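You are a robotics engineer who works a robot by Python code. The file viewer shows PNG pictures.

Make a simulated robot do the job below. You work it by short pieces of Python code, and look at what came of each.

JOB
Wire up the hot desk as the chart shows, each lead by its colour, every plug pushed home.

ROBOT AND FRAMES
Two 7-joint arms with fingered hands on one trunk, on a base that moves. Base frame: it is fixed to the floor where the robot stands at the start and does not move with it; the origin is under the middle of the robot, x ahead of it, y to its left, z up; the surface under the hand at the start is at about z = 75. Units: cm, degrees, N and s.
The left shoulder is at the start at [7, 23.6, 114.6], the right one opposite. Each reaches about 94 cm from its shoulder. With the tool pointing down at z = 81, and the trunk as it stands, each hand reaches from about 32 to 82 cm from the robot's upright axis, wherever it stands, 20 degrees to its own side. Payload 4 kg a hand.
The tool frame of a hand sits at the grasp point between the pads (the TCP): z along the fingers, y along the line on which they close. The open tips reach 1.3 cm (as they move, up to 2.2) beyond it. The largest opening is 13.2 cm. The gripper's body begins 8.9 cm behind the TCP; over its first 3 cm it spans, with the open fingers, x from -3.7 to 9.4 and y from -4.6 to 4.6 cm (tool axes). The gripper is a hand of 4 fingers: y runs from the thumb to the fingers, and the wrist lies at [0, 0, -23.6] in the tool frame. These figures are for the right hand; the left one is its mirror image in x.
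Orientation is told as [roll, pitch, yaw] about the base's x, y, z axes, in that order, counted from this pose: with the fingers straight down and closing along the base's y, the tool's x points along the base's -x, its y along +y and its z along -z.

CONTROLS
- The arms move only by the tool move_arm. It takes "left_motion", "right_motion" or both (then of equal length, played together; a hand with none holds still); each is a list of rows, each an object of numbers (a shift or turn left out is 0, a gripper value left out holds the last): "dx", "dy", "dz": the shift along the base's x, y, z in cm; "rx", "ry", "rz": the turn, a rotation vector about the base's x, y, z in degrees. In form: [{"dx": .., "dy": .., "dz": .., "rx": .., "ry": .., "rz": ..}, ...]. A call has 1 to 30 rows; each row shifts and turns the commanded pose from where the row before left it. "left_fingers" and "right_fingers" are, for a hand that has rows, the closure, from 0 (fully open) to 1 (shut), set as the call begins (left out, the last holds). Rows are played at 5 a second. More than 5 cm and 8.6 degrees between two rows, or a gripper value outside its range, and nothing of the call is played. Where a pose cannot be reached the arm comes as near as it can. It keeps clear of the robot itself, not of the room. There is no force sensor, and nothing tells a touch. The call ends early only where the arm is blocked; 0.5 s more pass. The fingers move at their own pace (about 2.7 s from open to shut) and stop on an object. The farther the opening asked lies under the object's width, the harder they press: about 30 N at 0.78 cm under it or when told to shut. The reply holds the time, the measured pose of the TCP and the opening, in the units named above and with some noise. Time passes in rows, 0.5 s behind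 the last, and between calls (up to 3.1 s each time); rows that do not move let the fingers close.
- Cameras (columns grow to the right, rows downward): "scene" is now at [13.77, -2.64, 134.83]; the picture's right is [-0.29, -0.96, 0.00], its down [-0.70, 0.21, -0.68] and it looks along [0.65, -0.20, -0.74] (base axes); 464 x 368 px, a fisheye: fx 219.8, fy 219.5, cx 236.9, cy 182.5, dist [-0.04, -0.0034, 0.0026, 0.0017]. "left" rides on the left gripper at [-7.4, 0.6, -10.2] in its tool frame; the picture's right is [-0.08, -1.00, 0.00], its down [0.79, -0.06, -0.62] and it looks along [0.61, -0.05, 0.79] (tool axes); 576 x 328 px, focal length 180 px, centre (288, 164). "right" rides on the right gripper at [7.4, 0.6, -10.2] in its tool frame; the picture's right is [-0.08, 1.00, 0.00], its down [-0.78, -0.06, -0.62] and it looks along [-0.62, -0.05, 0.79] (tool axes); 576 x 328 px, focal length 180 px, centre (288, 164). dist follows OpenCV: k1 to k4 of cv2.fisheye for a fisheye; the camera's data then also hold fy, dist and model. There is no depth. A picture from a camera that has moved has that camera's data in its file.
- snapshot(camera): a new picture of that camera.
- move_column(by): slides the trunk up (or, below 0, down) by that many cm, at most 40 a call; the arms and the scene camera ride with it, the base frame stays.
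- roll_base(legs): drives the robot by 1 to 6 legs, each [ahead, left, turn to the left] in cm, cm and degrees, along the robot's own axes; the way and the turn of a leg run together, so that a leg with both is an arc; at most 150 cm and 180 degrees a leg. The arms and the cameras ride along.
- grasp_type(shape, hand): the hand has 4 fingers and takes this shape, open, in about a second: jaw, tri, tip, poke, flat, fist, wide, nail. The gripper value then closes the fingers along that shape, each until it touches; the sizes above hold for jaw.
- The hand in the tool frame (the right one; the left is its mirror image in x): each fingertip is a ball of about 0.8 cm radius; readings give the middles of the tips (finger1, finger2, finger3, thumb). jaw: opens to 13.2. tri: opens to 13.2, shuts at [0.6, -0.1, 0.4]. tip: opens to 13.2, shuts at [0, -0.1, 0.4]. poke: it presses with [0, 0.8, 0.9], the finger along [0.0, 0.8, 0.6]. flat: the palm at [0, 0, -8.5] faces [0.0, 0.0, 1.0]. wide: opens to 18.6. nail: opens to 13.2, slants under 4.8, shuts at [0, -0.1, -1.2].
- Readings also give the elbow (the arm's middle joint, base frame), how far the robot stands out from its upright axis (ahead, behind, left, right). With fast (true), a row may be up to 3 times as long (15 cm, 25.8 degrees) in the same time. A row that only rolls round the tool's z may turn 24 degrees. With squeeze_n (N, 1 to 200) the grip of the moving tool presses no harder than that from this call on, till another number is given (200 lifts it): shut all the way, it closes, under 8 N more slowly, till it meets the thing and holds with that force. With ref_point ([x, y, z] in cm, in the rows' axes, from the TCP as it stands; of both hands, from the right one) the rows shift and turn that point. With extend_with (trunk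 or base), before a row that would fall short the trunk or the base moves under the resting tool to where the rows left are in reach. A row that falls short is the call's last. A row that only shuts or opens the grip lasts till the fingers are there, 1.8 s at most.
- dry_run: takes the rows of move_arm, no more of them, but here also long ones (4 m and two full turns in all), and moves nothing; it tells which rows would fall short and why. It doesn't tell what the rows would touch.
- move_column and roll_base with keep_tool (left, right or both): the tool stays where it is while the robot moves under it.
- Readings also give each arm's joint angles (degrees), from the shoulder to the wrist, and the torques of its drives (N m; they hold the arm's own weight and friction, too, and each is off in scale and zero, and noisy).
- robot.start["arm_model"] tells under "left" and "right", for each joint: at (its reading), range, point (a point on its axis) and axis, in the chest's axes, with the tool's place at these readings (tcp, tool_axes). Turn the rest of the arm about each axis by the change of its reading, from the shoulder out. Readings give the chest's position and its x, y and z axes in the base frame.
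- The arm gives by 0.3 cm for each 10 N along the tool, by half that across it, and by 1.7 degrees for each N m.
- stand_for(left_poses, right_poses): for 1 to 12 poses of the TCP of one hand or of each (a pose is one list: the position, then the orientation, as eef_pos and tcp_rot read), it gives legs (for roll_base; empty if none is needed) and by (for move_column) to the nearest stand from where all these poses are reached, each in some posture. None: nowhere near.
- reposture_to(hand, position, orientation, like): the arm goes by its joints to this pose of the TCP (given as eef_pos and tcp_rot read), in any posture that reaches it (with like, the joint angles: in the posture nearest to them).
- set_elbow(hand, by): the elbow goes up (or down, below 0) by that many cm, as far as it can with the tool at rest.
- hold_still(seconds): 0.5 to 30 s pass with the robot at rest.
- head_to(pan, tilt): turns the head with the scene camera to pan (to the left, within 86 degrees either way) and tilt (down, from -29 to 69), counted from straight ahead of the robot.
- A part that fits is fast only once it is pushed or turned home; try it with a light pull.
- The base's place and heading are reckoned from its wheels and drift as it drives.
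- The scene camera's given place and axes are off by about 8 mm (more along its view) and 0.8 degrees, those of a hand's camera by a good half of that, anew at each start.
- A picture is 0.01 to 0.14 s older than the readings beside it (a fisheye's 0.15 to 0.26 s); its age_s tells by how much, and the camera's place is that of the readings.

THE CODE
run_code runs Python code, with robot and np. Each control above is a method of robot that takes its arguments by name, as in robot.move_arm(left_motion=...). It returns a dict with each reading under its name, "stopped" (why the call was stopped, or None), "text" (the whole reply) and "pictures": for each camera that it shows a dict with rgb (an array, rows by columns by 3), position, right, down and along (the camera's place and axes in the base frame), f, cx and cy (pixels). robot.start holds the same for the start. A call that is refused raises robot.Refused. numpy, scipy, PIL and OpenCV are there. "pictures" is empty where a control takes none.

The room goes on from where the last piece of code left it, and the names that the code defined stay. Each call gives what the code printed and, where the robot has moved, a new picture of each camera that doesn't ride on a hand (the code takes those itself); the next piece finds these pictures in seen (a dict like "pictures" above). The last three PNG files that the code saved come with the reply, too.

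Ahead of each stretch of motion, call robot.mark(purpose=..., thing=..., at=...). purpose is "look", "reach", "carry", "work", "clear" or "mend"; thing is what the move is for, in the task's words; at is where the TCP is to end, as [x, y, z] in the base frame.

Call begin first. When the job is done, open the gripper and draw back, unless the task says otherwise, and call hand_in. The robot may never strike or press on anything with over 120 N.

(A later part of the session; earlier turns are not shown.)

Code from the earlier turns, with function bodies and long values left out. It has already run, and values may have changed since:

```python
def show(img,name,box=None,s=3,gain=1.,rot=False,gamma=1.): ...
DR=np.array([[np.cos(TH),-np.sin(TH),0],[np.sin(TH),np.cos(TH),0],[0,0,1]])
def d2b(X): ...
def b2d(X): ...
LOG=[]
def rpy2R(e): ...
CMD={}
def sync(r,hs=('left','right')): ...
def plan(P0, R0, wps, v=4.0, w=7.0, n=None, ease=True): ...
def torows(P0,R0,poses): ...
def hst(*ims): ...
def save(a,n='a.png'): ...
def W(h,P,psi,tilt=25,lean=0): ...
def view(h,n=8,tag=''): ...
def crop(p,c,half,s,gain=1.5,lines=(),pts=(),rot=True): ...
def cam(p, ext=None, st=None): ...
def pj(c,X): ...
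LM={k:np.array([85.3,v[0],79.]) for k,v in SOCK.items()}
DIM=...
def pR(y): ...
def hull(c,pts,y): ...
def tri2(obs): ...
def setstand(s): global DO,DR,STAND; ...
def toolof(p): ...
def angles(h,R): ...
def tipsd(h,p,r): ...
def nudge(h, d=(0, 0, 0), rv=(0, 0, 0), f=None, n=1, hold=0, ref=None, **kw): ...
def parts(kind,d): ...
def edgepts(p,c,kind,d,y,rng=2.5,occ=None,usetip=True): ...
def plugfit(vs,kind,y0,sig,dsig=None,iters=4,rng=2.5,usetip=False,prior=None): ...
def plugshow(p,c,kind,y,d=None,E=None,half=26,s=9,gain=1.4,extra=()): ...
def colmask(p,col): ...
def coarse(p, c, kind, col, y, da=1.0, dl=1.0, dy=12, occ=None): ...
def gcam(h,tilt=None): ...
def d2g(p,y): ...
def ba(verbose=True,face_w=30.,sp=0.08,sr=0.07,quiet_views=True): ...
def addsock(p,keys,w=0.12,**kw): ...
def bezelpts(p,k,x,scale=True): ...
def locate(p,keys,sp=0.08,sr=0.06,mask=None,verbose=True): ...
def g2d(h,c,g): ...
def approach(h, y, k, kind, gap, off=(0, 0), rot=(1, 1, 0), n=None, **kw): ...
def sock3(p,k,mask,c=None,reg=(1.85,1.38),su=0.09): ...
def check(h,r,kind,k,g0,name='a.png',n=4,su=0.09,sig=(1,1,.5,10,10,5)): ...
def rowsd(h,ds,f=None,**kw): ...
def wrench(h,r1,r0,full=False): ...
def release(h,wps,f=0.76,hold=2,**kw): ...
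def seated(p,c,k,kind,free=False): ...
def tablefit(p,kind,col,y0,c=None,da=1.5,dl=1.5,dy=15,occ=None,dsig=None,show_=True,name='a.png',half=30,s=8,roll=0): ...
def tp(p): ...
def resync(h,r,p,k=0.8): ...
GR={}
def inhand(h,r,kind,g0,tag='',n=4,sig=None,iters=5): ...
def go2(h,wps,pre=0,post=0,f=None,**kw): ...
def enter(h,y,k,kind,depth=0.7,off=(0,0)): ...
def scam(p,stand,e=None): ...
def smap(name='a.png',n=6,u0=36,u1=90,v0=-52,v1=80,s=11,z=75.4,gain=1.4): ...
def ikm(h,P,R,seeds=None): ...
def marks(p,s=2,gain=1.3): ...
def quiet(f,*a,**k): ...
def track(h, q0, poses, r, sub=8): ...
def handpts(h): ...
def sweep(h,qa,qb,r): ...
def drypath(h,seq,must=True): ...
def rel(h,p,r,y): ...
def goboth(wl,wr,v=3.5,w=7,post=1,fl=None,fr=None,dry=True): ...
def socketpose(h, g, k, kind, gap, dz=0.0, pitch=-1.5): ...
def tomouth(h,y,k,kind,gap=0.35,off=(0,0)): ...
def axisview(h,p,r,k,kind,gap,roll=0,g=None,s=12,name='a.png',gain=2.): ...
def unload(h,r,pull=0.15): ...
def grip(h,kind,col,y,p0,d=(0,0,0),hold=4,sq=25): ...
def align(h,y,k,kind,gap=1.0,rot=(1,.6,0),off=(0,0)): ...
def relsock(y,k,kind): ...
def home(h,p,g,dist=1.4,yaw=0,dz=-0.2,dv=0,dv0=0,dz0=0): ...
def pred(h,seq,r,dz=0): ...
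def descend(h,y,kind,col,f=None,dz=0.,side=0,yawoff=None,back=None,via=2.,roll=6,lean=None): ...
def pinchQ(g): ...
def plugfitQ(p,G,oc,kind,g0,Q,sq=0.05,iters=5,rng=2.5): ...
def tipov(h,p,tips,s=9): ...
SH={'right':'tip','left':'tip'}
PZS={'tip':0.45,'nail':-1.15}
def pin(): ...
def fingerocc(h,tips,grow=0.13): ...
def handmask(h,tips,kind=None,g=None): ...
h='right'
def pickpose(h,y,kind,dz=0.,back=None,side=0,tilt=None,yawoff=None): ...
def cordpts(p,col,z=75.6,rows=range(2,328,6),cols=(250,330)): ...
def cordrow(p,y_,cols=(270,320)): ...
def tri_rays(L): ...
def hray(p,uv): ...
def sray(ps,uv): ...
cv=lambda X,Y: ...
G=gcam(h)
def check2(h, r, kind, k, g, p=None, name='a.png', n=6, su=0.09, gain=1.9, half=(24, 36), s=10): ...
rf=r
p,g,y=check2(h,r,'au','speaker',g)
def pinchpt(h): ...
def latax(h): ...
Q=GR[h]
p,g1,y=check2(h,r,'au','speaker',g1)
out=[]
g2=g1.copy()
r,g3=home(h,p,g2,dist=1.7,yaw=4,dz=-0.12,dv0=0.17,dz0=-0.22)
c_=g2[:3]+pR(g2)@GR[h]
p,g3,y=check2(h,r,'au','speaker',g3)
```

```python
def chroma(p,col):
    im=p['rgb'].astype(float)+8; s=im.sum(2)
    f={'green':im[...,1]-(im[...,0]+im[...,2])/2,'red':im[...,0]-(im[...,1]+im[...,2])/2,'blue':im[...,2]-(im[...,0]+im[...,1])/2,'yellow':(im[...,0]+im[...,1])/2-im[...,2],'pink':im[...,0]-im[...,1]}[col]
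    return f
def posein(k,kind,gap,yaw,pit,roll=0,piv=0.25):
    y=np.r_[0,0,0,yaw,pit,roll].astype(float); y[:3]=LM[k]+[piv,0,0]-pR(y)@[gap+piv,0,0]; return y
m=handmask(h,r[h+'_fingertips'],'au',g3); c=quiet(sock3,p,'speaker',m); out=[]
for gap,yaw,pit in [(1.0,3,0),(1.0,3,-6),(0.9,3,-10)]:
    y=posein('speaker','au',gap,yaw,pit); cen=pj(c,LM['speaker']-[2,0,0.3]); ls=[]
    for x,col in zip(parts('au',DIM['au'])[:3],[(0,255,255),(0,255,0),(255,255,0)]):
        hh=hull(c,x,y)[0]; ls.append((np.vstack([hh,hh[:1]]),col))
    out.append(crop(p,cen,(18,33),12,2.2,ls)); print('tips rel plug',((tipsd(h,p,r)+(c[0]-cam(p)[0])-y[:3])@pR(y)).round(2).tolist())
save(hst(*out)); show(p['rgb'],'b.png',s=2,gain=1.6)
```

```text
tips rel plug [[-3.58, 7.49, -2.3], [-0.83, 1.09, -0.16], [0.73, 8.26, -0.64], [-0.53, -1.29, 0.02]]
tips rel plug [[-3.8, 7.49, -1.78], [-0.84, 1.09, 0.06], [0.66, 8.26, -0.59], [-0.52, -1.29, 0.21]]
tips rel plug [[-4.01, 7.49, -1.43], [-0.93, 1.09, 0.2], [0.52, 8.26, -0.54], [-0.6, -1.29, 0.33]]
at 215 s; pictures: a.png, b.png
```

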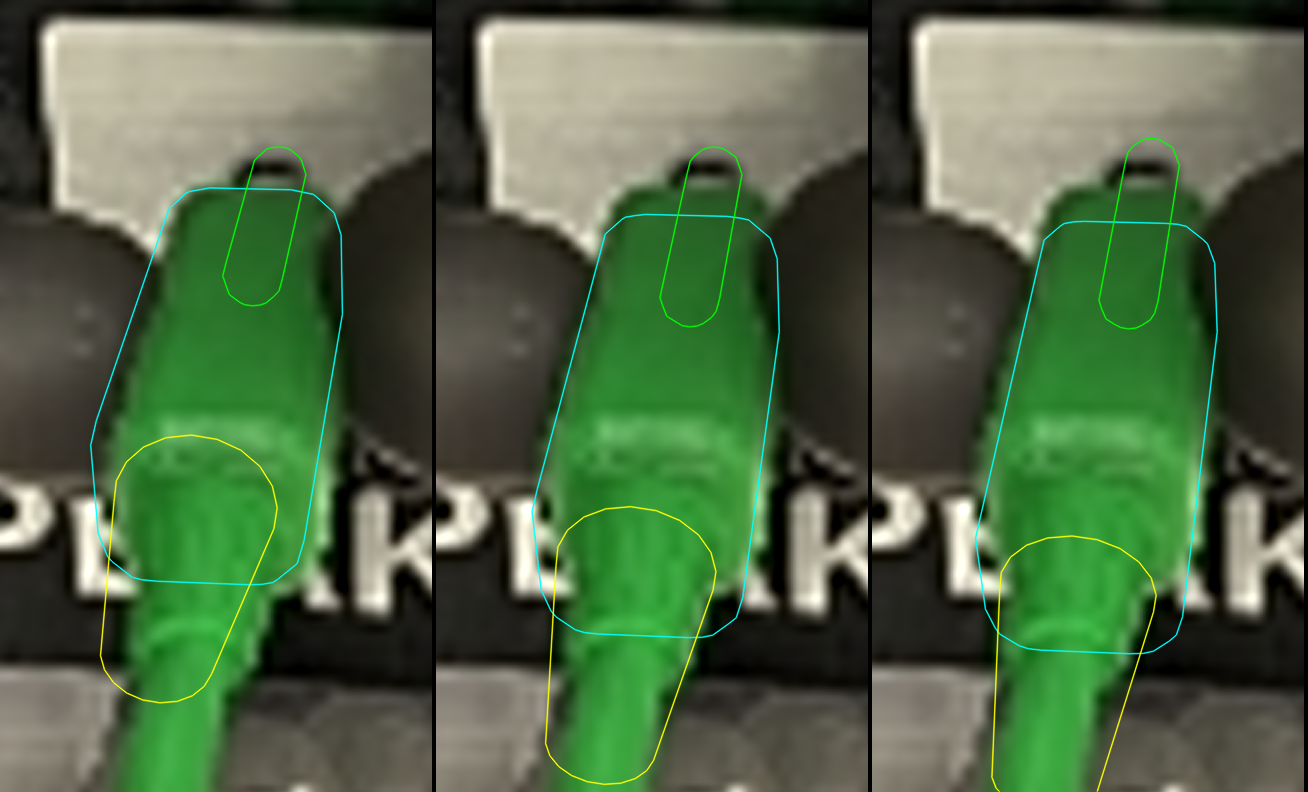

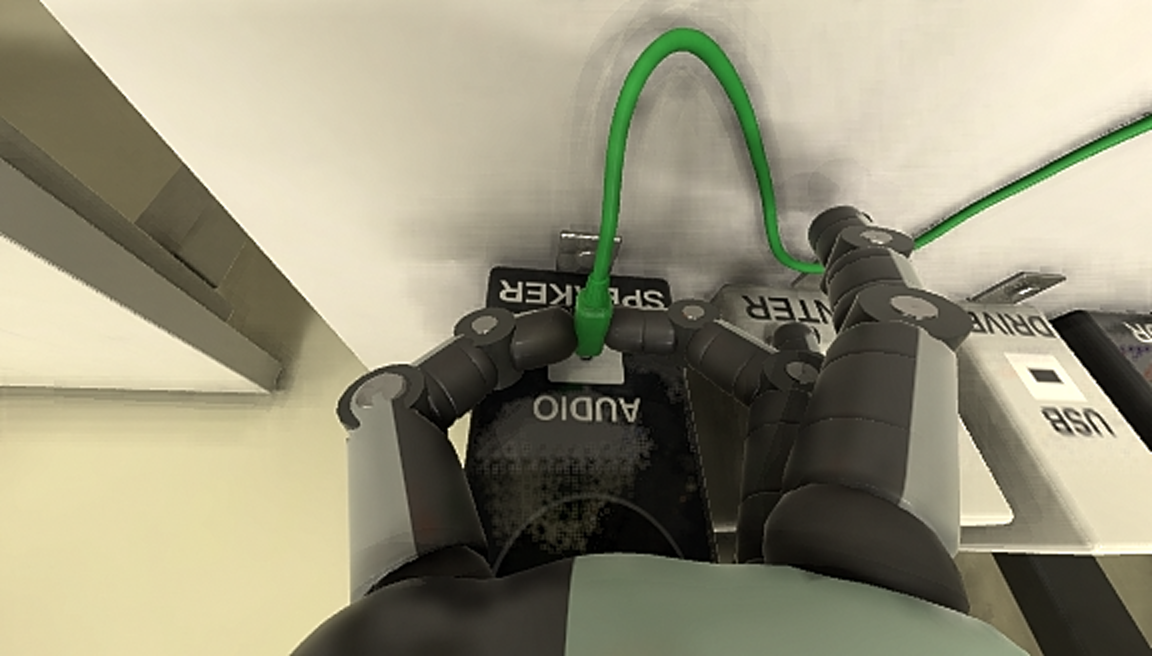

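```python
r=rowsd(h,[(0,0.12,0),(0,0.1,0),(0,0,0)]); wrench(h,r,rf)
def inshow(h,r,k,kind,cands,g=None,p=None,name='a.png',half=(18,33),s=12,gain=2.2):
    p=view(h,6) if p is None else p; m=handmask(h,r[h+'_fingertips'],kind,g); c=sock3(p,k,m); out=[]; cen=pj(c,LM[k]-[1.7,0,0.2])
    for cd in cands:
        y=posein(k,kind,*cd); ls=[]
        for x,col in zip(parts(kind,DIM[kind])[:3],[(0,255,255),(0,255,0),(255,255,0)]):
            hh=hull(c,x,y)[0]; ls.append((np.vstack([hh,hh[:1]]),col))
        out.append(crop(p,cen,half,s,gain,ls))
    print('   tips rel. socket',(tipsd(h,p,r)+(c[0]-cam(p)[0])-LM[k]).round(2).tolist())
    save(hst(*out,crop(p,cen,half,s,gain)),name); return p,c
p,c=inshow(h,r,'speaker','au',[(1.0,0,0),(0.6,0,0)],g3)
```

```text
t 215.2 None pos [ 84.1  -37.21  78.03] err [-0.62 -0.54  0.06] ang [12.1 21.8  0. ] w 0.56 tips [[2.36, 7.75, 0.25], [-0.02, 0.99, -1.1], [-2.32, 7.83, 0.34], [-0.06, -1.41, -1.31]] tq [16.31, 17.76, 14.07, 4.88, 5.59, 2.2, -0.26]
   push force (desk) [19.4  7.7 -4.4] res [-1.51  0.93 -0.07 -0.53  0.1   0.24 -0.2 ]
   sock3 speaker cam shift [-0.   -0.   -0.09] [  55.  -46. 1329.] res 6.2 hole px 0
   tips rel. socket [[-4.98, 7.27, -2.29], [-1.89, 1.02, -0.15], [-0.72, 8.27, -0.63], [-1.43, -1.33, 0.06]]
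at 215 s; pictures: scene, a.png
```

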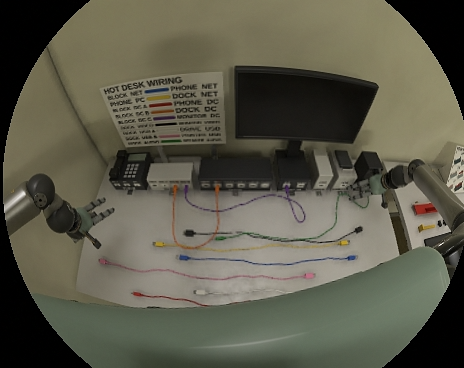

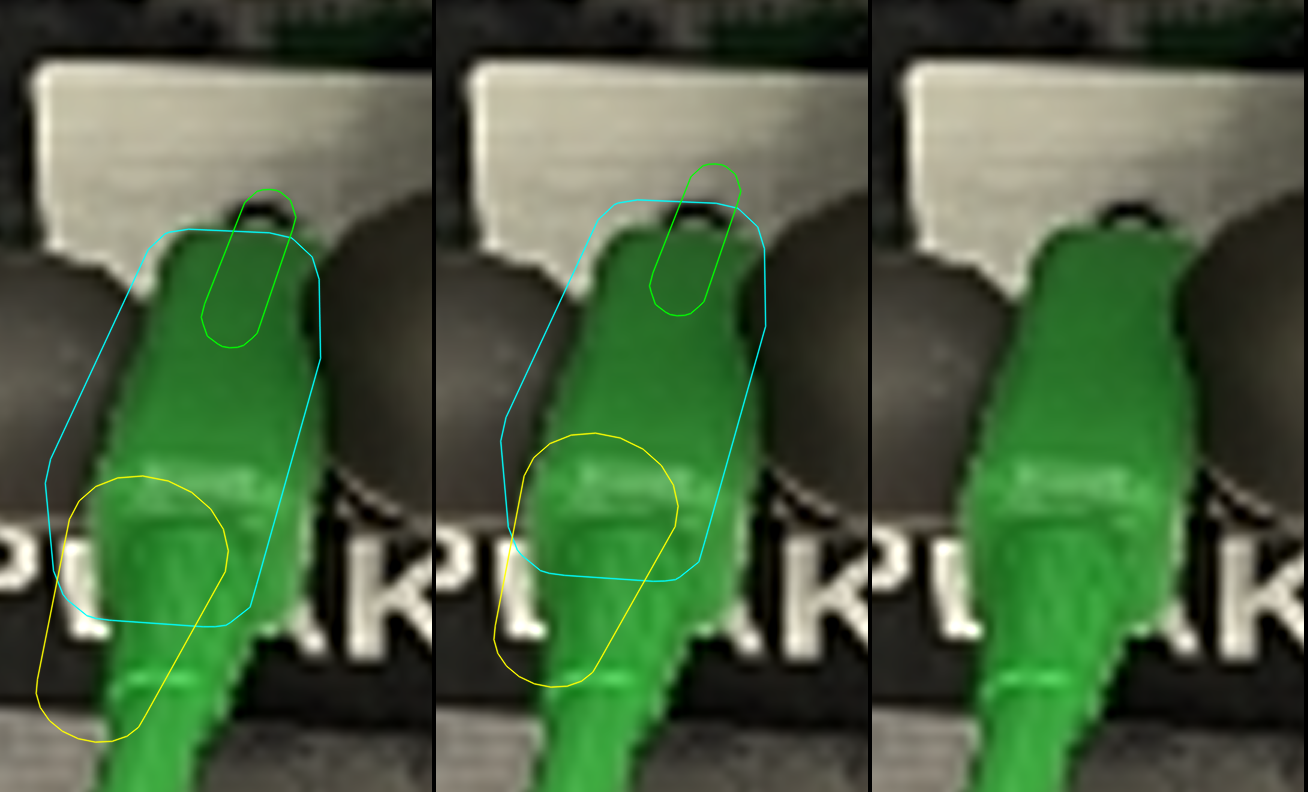

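```python
robot.mark(purpose='mend',thing='green lead',at=list(d2b((80.2,-37.3,74.5))))
Pc=b2d(CMD[h][0]); print(Pc)
seq=[W(h,(83.7,-37.2,78.1),9,22),W(h,(82.3,-37.25,78.1),7.5,20),W(h,(80.6,-37.3,76.8),7,10),W(h,(80.2,-37.3,74.35),7,3)]
drypath(h,seq)
r=go2(h,seq,v=1.3,w=5,post=0)
p=view(h,4); save(crop(p,pj(gcam(h),[0,0,.5]),(60,45),8,1.7),'a.png')
```

```text
[ 84.72090839 -36.67131894  77.96639919]
every row is in reach
t 217.3 None rows 8 pos [ 80.38 -37.49  75.66] err [ 0.18 -0.19  1.31] ang [6.4 4.  2.2] w 0.46 q [21.0, 64.0, -28.0, 63.0, -72.0, -16.0, -17.0] tips [[2.29, 8.05, 0.14], [-0.02, 0.99, -1.1], [-2.31, 8.07, 0.29], [0.0, -1.39, -1.22]]
at 217 s; pictures: scene, a.png
```

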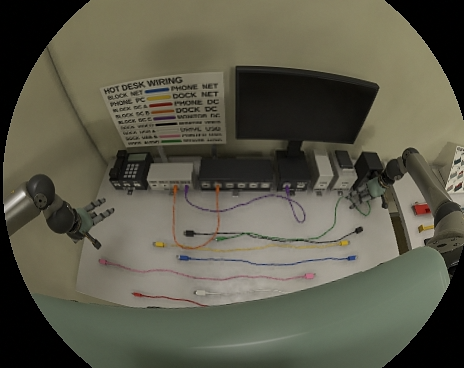

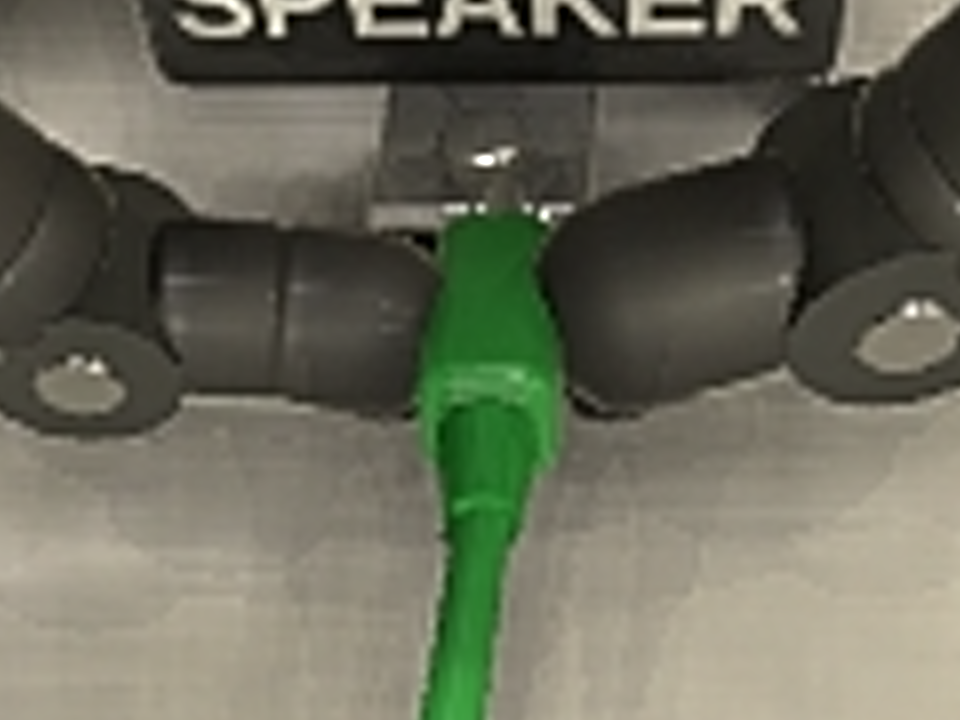

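```python
r=rowsd(h,[(0,0,0.15),(0,0,0)],f=1.0,squeeze_n=4)
r=go2(h,[W(h,(80.2,-37.3,74.9),7,3)],f=0.855,post=2)
p=view(h,6); tp(p); oc_=fingerocc(h,r[h+'_fingertips'])
y=tablefit(p,'au','green',[81.5,-37.3,0,0,0,0],da=1.5,dl=0.8,dy=12,occ=oc_,roll=6); rel(h,p,r,y)
```

```text
t 218.1 None pos [ 80.53 -37.47  75.66] err [ 0.33 -0.17  1.16] ang [6.5 3.6 2.5] w 0.45 tips [[2.28, 7.94, 0.27], [0.0, 0.93, -1.04], [-2.31, 8.0, 0.23], [0.01, -1.52, -1.25]] tq [3.31, 9.04, 0.12, 0.32, -1.25, -0.57, -0.35]
t 219.2 None rows 3 pos [ 80.2  -37.3   75.02] err [ 0.   -0.    0.12] ang [ 7.1  2.9 -0.1] w 1.94 q [21.0, 64.0, -28.0, 65.0, -71.0, -19.0, -16.0] tips [[2.3, 10.29, -1.28], [0.0, 1.81, -1.15], [-2.26, 10.17, -1.21], [0.02, -2.0, -1.21]]
   tool [ 80.26 -37.43  74.77] [ 7.   2.9 -0.2] cmd [ 80.2 -37.3  74.9]
   on table [ 81.36 -37.94  75.52  -0.63   0.   -24.02] (87, 0.13) 
   tips rel. plug [[-4.81, 10.39, 0.39], [-1.4, 2.29, 0.4], [-0.27, 10.87, 0.54], [-0.91, -1.49, 0.47]]
at 219 s; pictures: scene, a.png
```

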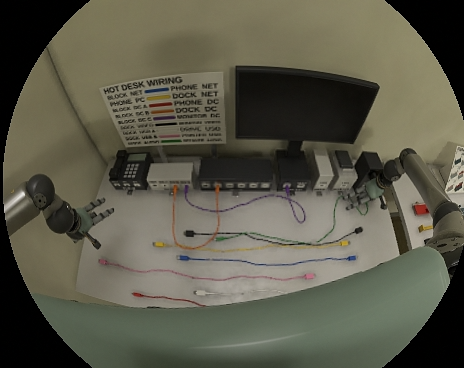

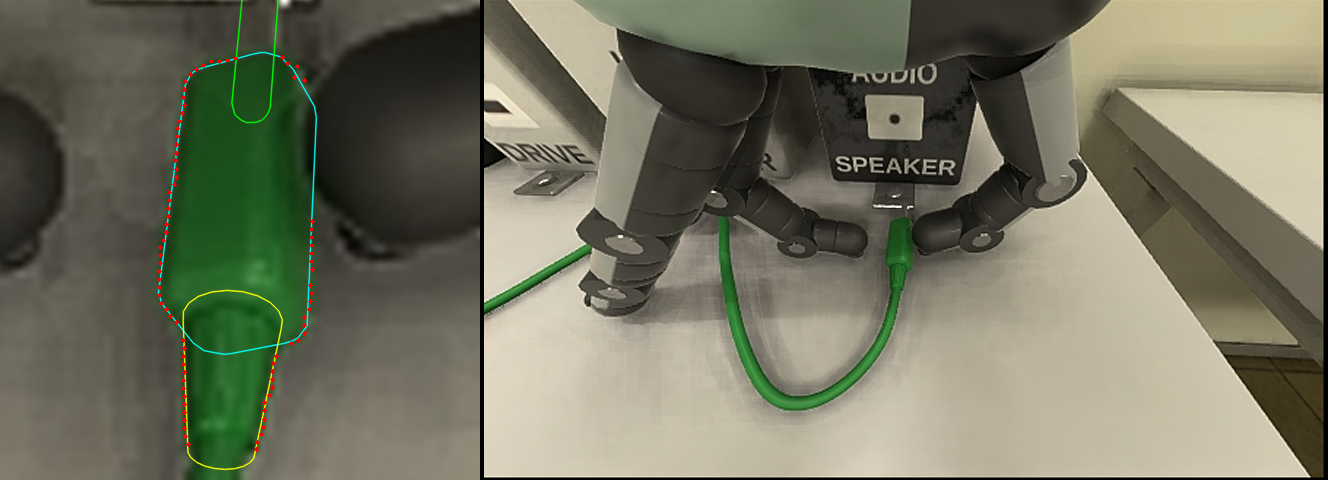

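```python
r=go2(h,[W(h,(79.28,-37.65,74.28),9,3)],post=1,n=2)
p=view(h,6); tp(p); oc_=fingerocc(h,r[h+'_fingertips'])
y2,d,E,q=plugfit([(p,cam(p),oc_)],'au',y,[1,1,0.1,10,0,15],None,iters=6); print(y2.round(2),q); rel(h,p,r,y2)
save(hst(plugshow(p,cam(p),'au',y2,d,E[0],half=28,s=7),crop(p,pj(gcam(h),[0,0,.5]),(70,28),7,1.9)))
```

```text
t 220.0 None rows 3 pos [ 79.33 -37.68  74.57] err [ 0.05 -0.03  0.29] ang [ 9.   3.  -0.2] w 1.99 q [19.0, 65.0, -28.0, 66.0, -70.0, -18.0, -18.0] tips [[2.3, 10.29, -1.28], [-0.04, 1.66, -1.12], [-2.25, 10.12, -1.12], [0.03, -1.86, -1.31]]
   tool [ 79.45 -37.72  74.44] [ 8.9  3.  -0.3] cmd [ 79.28 -37.65  74.28]
[ 81.22 -38.12  75.59  -1.79   0.   -18.35] (79, 0.138)
   tips rel. plug [[-6.01, 10.03, -0.04], [-2.11, 1.98, -0.03], [-1.5, 10.7, 0.04], [-1.53, -1.49, 0.17]]
at 220 s; pictures: scene, a.png
```

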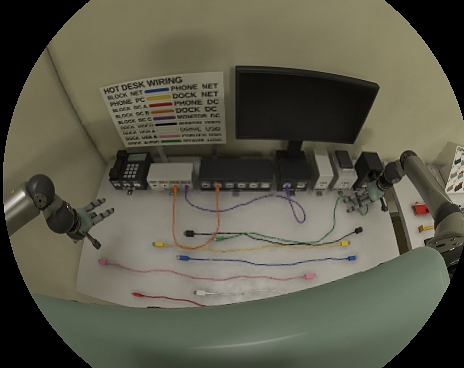

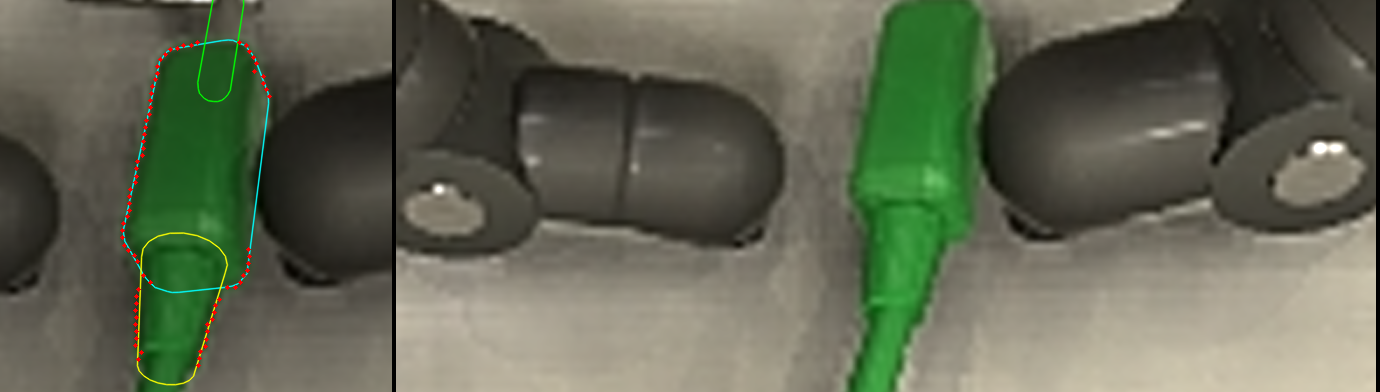

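```python
r=rowsd(h,[(-0.3,-0.1,0)]+[(0,0,0)]*4,f=1.0,squeeze_n=5)
robot.mark(purpose='carry',thing='green lead',at=list(d2b((81,-37.1,77.7))))
r=rowsd(h,[(0,0.1,0.8),(0,0.2,0.8),(0,0.2,0.8)])
p2=view(h,6); tp(p2); G=gcam(h); oc_=fingerocc(h,r[h+'_fingertips'])
g=np.array([2.0,-0.4,0.9,-7,0,-8.]); g=coarse(p2,G,'au','green',g,.3,.3,4,oc_)
g,d,E,q=plugfit([(p2,G,oc_)],'au',g,[1,1,.05,10,3,10],None,iters=6); GR[h]=pinchQ(g); print(g.round(2),q,GR[h].round(2))
save(hst(plugshow(p2,G,'au',g,None,E[0],half=(26,36),s=9,gain=1.8),crop(p2,pj(G,[0,0,.9]),(40,36),9,1.8)))
```

```text
t 221.6 None pos [ 79.14 -37.66  74.68] err [0.16 0.09 0.4 ] ang [8.9 2.9 0.5] w 0.93 tips [[2.24, 9.96, -1.0], [0.03, 1.06, -1.18], [-2.35, 9.76, -0.74], [0.02, -1.49, -1.33]] tq [8.64, 18.69, 6.08, -0.79, 0.24, -1.16, -0.18]
t 222.9 None pos [ 78.87 -37.28  76.8 ] err [-0.11 -0.03  0.12] ang [ 8.8  2.8 -0.1] w 0.76 tips [[2.34, 8.78, -0.1], [0.02, 0.99, -1.09], [-2.24, 9.14, -0.25], [-0.02, -1.55, -1.19]] tq [9.81, 19.66, 8.07, 0.6, 0.04, -0.04, -0.13]
   tool [ 78.97 -37.26  76.8 ] [ 8.8  2.8 -0.2] cmd [ 78.98 -37.25  76.68]
[  1.96  -0.41   0.89  -8.62   0.65 -12.65] (54, 0.116) [-2.04 -0.04  0.18]
at 223 s; pictures: scene, a.png
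```

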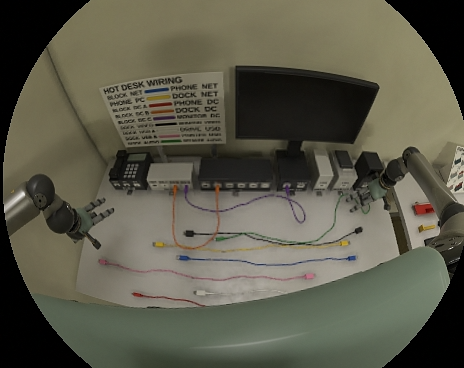

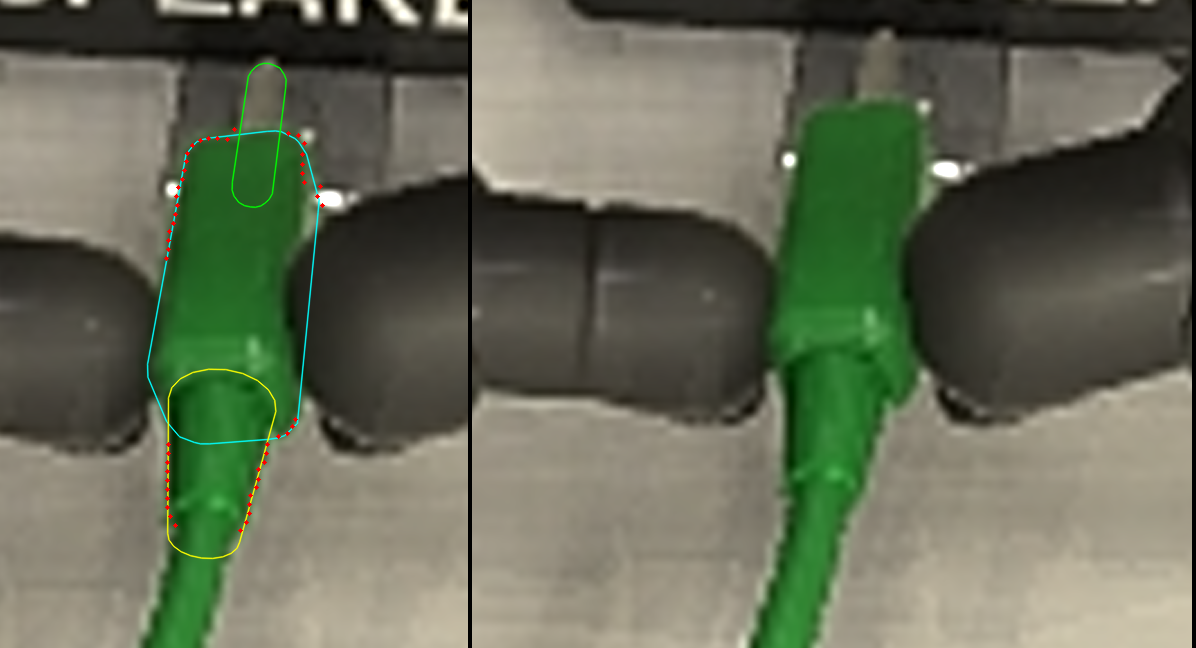

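```python
def go2(h,wps,pre=0,post=0,f=None,sq=None,**kw):
    P0,R0=CMD[h]; poses=[(P0,R0)]*pre+plan(P0,R0,wps,**kw); poses+=[poses[-1]]*post; rows=torows(P0,R0,poses)
    for i in range(0,len(rows),30):
        a={h+'_motion':rows[i:i+30]}
        if f is not None: a[h+'_fingers']=float(f)
        if sq is not None: a['squeeze_n']=sq
        r=robot.move_arm(**a)
        if r['stopped']: print(r['text'][:500]); break
    CMD[h]=poses[-1]; LOG.append(r); e=(np.array(r[h+'_eef_pos'])-CMD[h][0])@DR
    print('t',r['clock'],r['stopped'],'rows',len(rows),'pos',b2d(r[h+'_eef_pos']).round(2),'err',e.round(2),'ang',angles(h,DR.T@rpy2R(r[h+'_tcp_rot'])).round(1),'w',r[h+'_grip_width'],'q',np.round(r[h+'_joint angles']).tolist(),'tips',r[h+'_fingertips'])
    if r['stopped']: sync(r,(h,))
    return r
P,psi,t=socketpose(h,g,'speaker','au',1.2,pitch=8); print(P,psi,t)
r=go2(h,[W(h,P,psi,t)],v=0.9,w=3,post=1,f=1.0,sq=16)
p,g,y=check2(h,r,'au','speaker',g)
```

```text
[ 80.85884187 -37.2300546   77.84076058] 8.624048993424744 11.0
t 224.6 None rows 6 pos [ 80.92 -37.25  78.11] err [ 0.06 -0.02  0.27] ang [ 8.7 10.8 -0.1] w 0.56 q [9.0, 72.0, -23.0, 78.0, -62.0, -13.0, -12.0] tips [[2.29, 7.71, 0.35], [-0.08, 0.98, -1.14], [-2.23, 8.0, 0.34], [-0.05, -1.35, -1.27]]
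   sock3 speaker cam shift [-0.01 -0.04 -0.14] [ 95. -71. -80.] res 10.2 hole px 24
   gap 2.55 tip [-1.16 -0.01  0.15] rear(v,z) [-0.02 -0.3 ] ypr [  0.1  -7.1 -11.5]
at 225 s; pictures: scene, a.png
```

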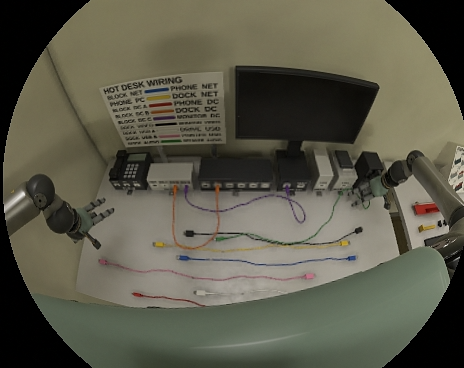

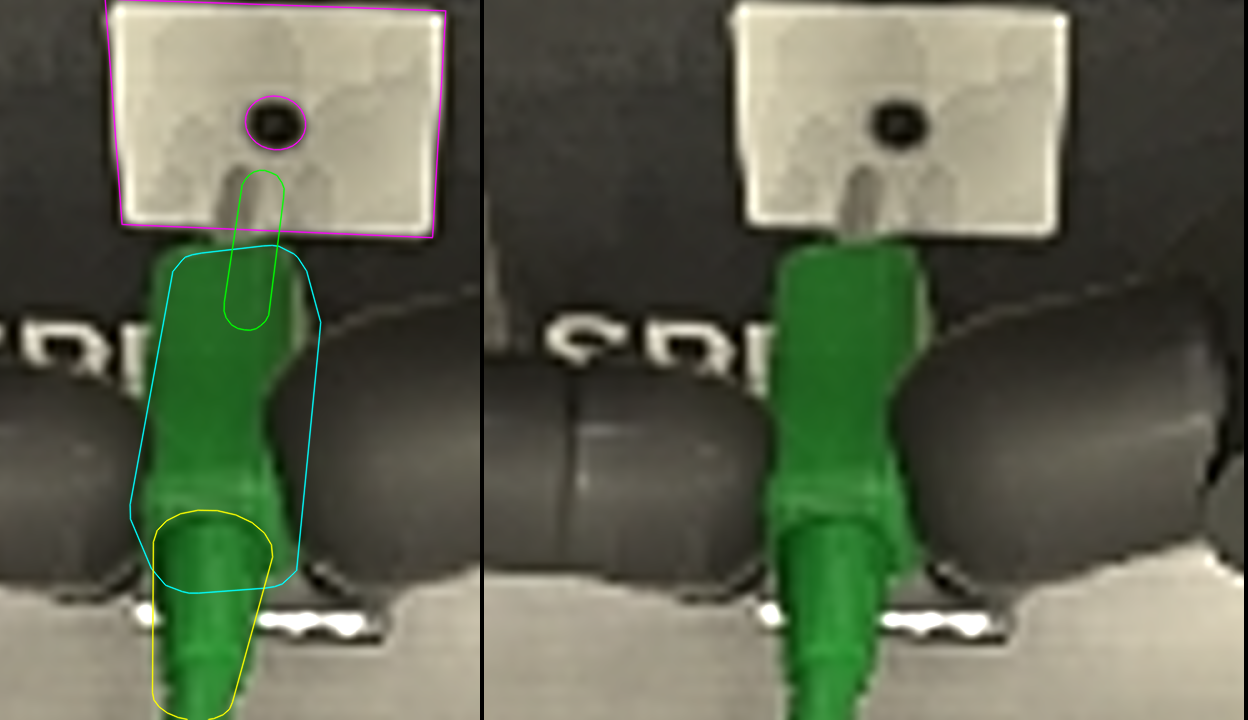

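```python
def pcol(p,col):
    if col in('white','black'): return p
    F=chroma(p,col); lum=p['rgb'].astype(float).mean(2); pc={k:v for k,v in p.items() if k!='_sp'}
    F=np.clip(F,0,None); F=120*np.tanh(F/np.percentile(F[130:200,270:320],85)*0.9); pc['rgb']=np.dstack([F]*3); return pc
def check3(h,r,kind,col,k,g0,p=None,n=6,sq=0.05,rng=3.0,**kw):
    p=view(h,n) if p is None else p; oc=fingerocc(h,r[h+'_fingertips'])
    g,E=plugfitQ(pcol(p,col),gcam(h),oc,kind,g0,GR[h],sq,iters=6,rng=rng)
    return check2(h,r,kind,k,g,p=p,**kw)
g0=g.copy(); g0[3]=-5.5; g0[1]+=0.12
p,g,y=check3(h,r,'au','green','speaker',g0,p=p)
```

```text
in hand [  1.97  -0.29   1.    -5.69  -2.23 -12.08] slip [-0.01  0.  ] bias 0.06 53 0.08
   sock3 speaker cam shift [-0.03 -0.04 -0.12] [ 95. -70. -78.] res 10.4 hole px 19
   gap 2.59 tip [-1.22  0.18  0.33] rear(v,z) [-0.01 -0.3 ] ypr [  3.  -10.  -11.4]
at 225 s; pictures: a.png
```

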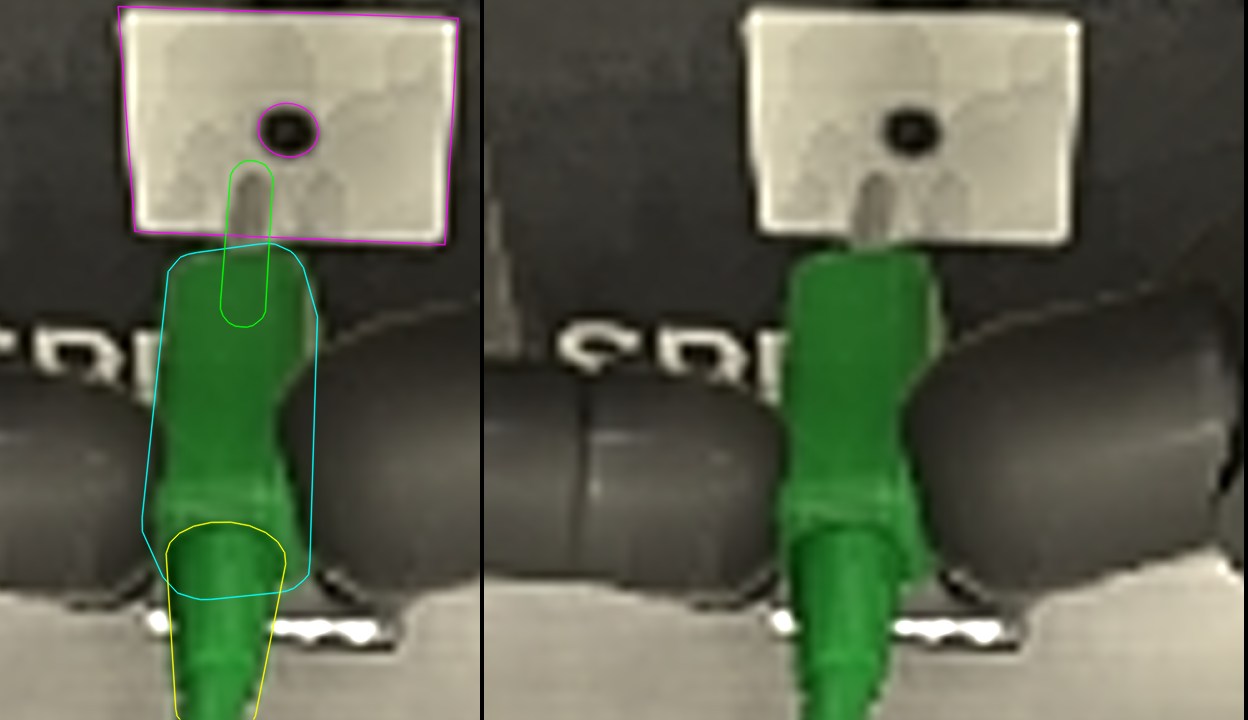

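```python
def setg(h,g,yaw=None,pit=None,roll=None,slip=0.,dy=0.):
    Q=GR[h]; c_=g[:3]+pR(g)@Q; g2=g.copy()
    if yaw is not None: g2[3]=yaw
    if pit is not None: g2[4]=pit
    if roll is not None: g2[5]=roll
    g2[:3]=c_-pR(g2)@(Q+[slip,0,0]); g2[1]+=dy; return g2
g=setg(h,g,pit=-0.1); p,g,y=check2(h,r,'au','speaker',g,p=p)
robot.mark(purpose='work',thing='green lead',at=list(d2b((83.6,-37.2,78.2))))
b=approach(h,y,'speaker','au',0.6,off=(0,0.03),rot=(0.85,0,0)); r=go2(h,[b],n=2,post=1)
p,g,y=check2(h,r,'au','speaker',g)
```

```text
sock3 speaker cam shift [-0.01 -0.04 -0.14] [ 94. -70. -80.] res 10.3 hole px 25
   gap 2.56 tip [-1.18  0.18  0.2 ] rear(v,z) [-0.01 -0.3 ] ypr [  3.1  -7.9 -11.4]
t 225.5 None rows 3 pos [ 81.59 -37.3   77.89] err [ 0.15 -0.04  0.21] ang [ 6.2 10.9  0.1] w 0.56 q [10.0, 71.0, -23.0, 77.0, -63.0, -14.0, -10.0] tips [[2.29, 7.71, 0.35], [-0.08, 0.98, -1.14], [-2.24, 7.75, 0.29], [-0.05, -1.35, -1.27]]
   sock3 speaker cam shift [-0.   -0.02  0.  ] [ 92. -69. -75.] res 10.1 hole px 15
   gap 2.04 tip [-0.65  0.    0.1 ] rear(v,z) [-0.02 -0.41] ypr [  0.4  -8.  -11.3]
at 225 s; pictures: scene, a.png
```

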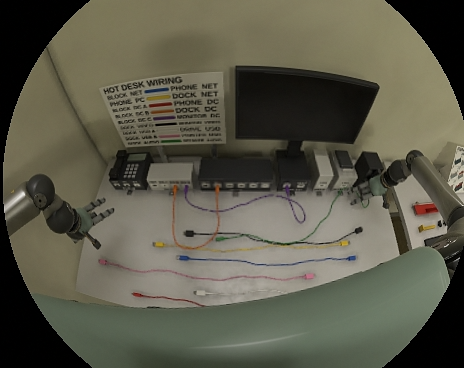

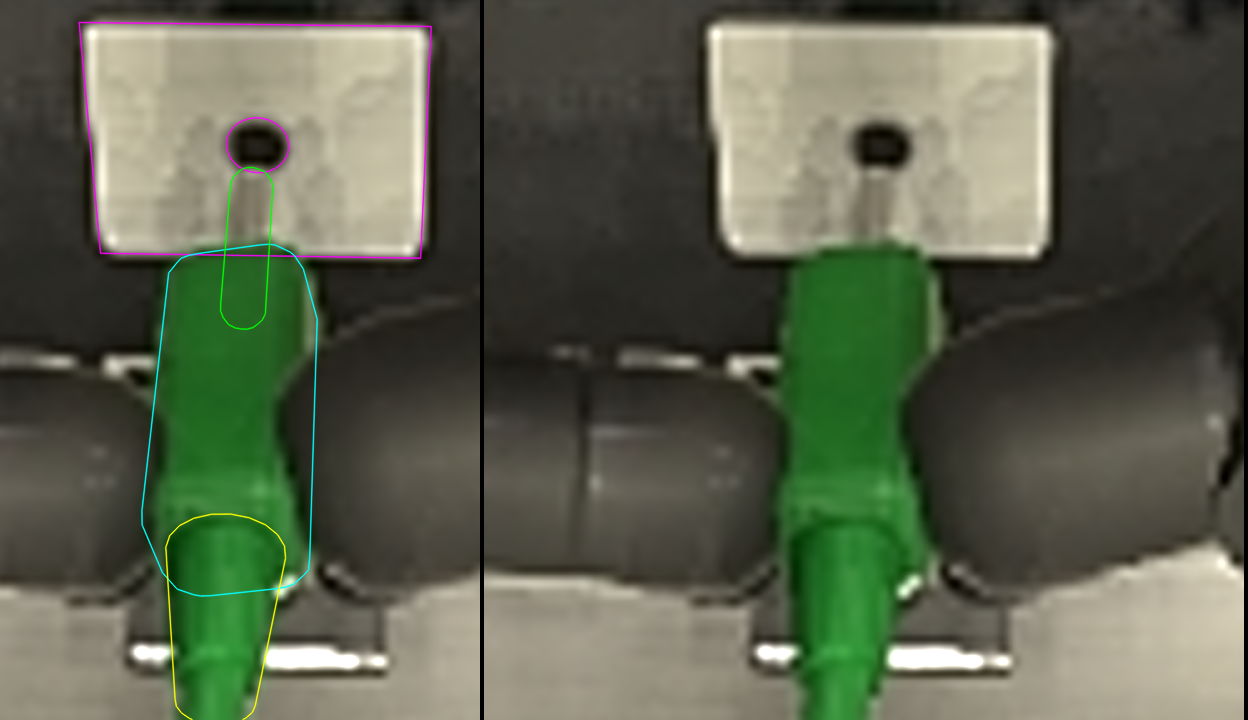

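```python
rf=r
r=rowsd(h,[(0.35,0,-0.06),(0.35,0,0),(0.33,0,0),(0,0,0)]); wrench(h,r,rf)
p,g,y=check2(h,r,'au','speaker',g,name='b.png',n=3)
r=nudge(h,d=(0.03,0,0.33),rv=-8*latax(h),n=3,hold=1,ref=pinchpt(h)); wrench(h,r,rf)
g1=setg(h,g,pit=16); p,g1,y=check3(h,r,'au','green','speaker',g1)
```

```text
t 226.3 None pos [ 82.46 -37.25  77.85] err [-0.01  0.01  0.23] ang [ 6.2 10.8  0.1] w 0.56 tips [[2.29, 7.71, 0.35], [-0.08, 0.98, -1.14], [-2.24, 7.75, 0.29], [-0.05, -1.35, -1.27]] tq [11.56, 20.31, 9.72, 1.32, 1.86, -0.13, -0.12]
   push force (desk) [ 4.8 -0.3 -0.3] res [-0.96  0.58 -0.04  0.39  0.05  0.01 -0.03]
   sock3 speaker cam shift [-0.09 -0.03  0.03] [  81.  -64. -274.] res 9.7 hole px 0
   gap 1.05 tip [ 0.34 -0.09 -0.08] rear(v,z) [-0.12 -0.58] ypr [  0.4  -7.9 -11.2]
t 227.3 None pos [ 82.56 -37.36  78.19] err [-0.09 -0.11  0.2 ] ang [ 5.9 18.9 -0.2] w 0.51 tips [-0.08, 0.98, -1.14] [-0.05, -1.35, -1.27] tq [10.84, 21.83, 10.97, 0.46, 2.17, 0.01, -0.01]
   push force (desk) [ 5.4 -0.4  0.8] res [-2.36  1.28  0.37 -0.29  0.13  0.22  0.08]
   in hand [  1.92  -0.19   0.59  -3.61   9.38 -10.12] slip [-0.01  0.  ] bias 0.25 40 0.1
   sock3 speaker cam shift [ 0.03 -0.1   0.17] [ 78. -64.   0.] res 10.0 hole px 0
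   gap 1.03 tip [ 0.36 -0.03  0.09] rear(v,z) [-0.17 -0.32] ypr [ 2.3 -6.4 -9.4]
at 227 s; pictures: scene, b.png, a.png
```

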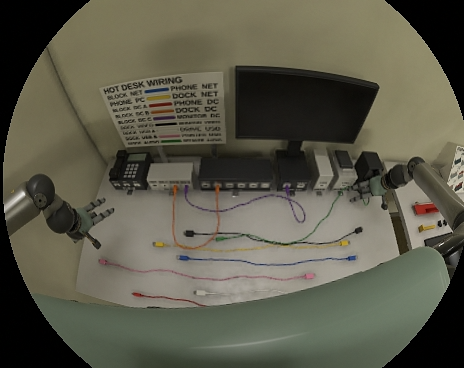

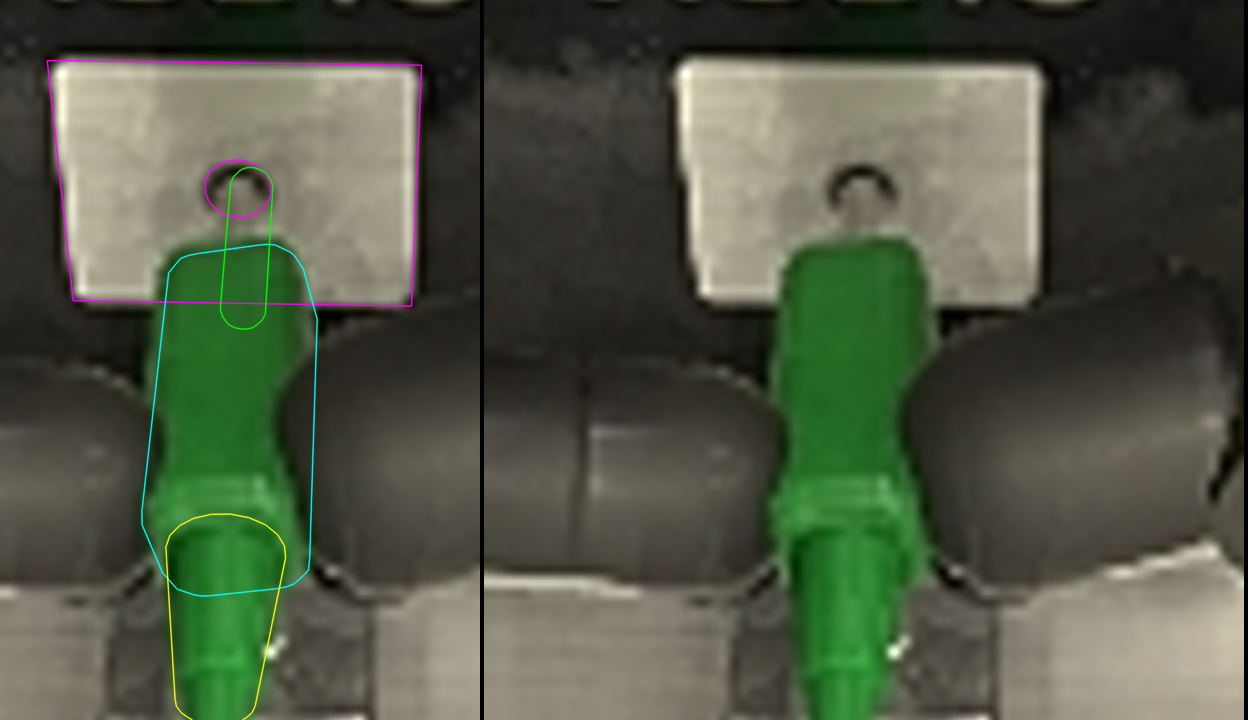

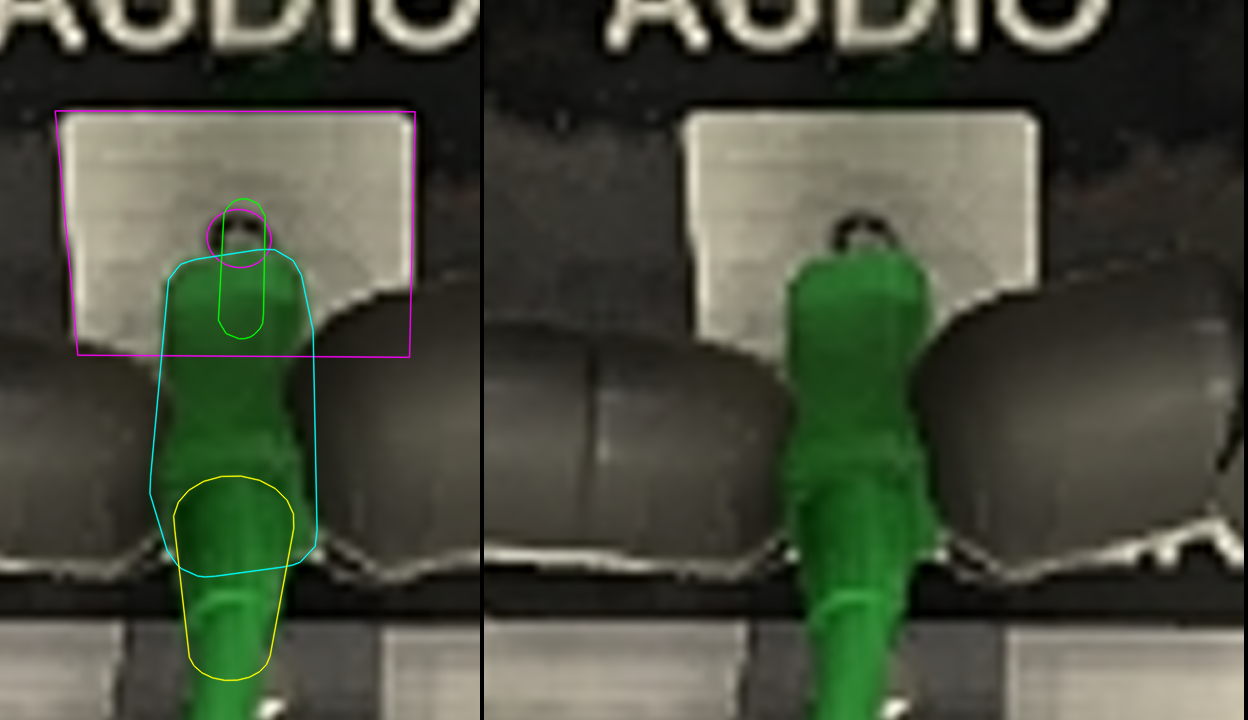

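```python
p,c=inshow(h,r,'speaker','au',[(1.03,0,0,-10),(1.03,2,-3,-10),(1.03,2,-6,-10)],g1,p=p,half=(14,33),s=12)
```

```text
sock3 speaker cam shift [ 0.03 -0.1   0.17] [ 78. -64.   0.] res 10.0 hole px 0
   tips rel. socket [[-5.55, 7.39, -2.26], [-3.11, 0.89, -0.06], [-1.31, 7.87, -0.74], [-2.94, -1.44, 0.07]]
at 227 s; pictures: a.png
```

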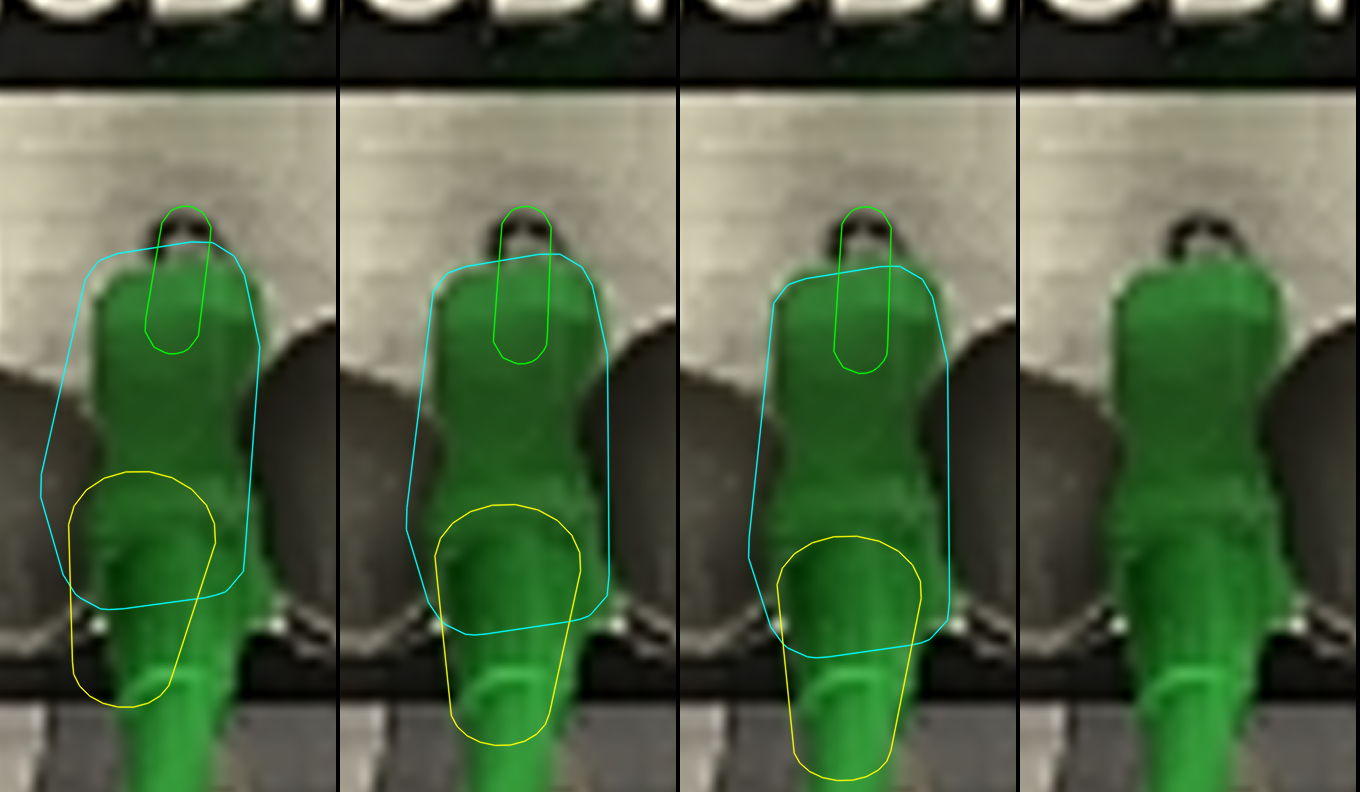

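```python
r=rowsd(h,[(0,0.2,0.2),(0,0,0),(0.25,0.03,0.03),(0.25,0.04,0.04),(0.25,0.04,0.04),(0,0,0)],f=1.0,squeeze_n=24); wrench(h,r,rf)
p,c=inshow(h,r,'speaker','au',[(1.0,0,0,-10),(0.6,0,0,-10)],g1,half=(16,33),s=12)
```

```text
t 228.7 None pos [ 83.05 -37.39  78.33] err [-0.36 -0.45  0.03] ang [ 6.2 18.6 -0.2] w 0.51 tips [[2.29, 7.71, 0.35], [-0.01, 0.83, -1.2], [-2.24, 7.75, 0.29], [0.0, -1.28, -1.2]] tq [14.81, 20.54, 13.08, 2.01, 3.83, 0.65, 0.02]
   push force (desk) [11.4  2.   0.8] res [-1.57  0.91  0.29 -0.35  0.08  0.19  0.11]
   sock3 speaker cam shift [ 0.07 -0.14  0.02] [ 72. -61.   0.] res 9.5 hole px 0
   tips rel. socket [[-5.21, 7.5, -2.12], [-2.79, 0.86, 0.1], [-0.96, 8.01, -0.63], [-2.57, -1.24, 0.11]]
at 229 s; pictures: scene, a.png
```

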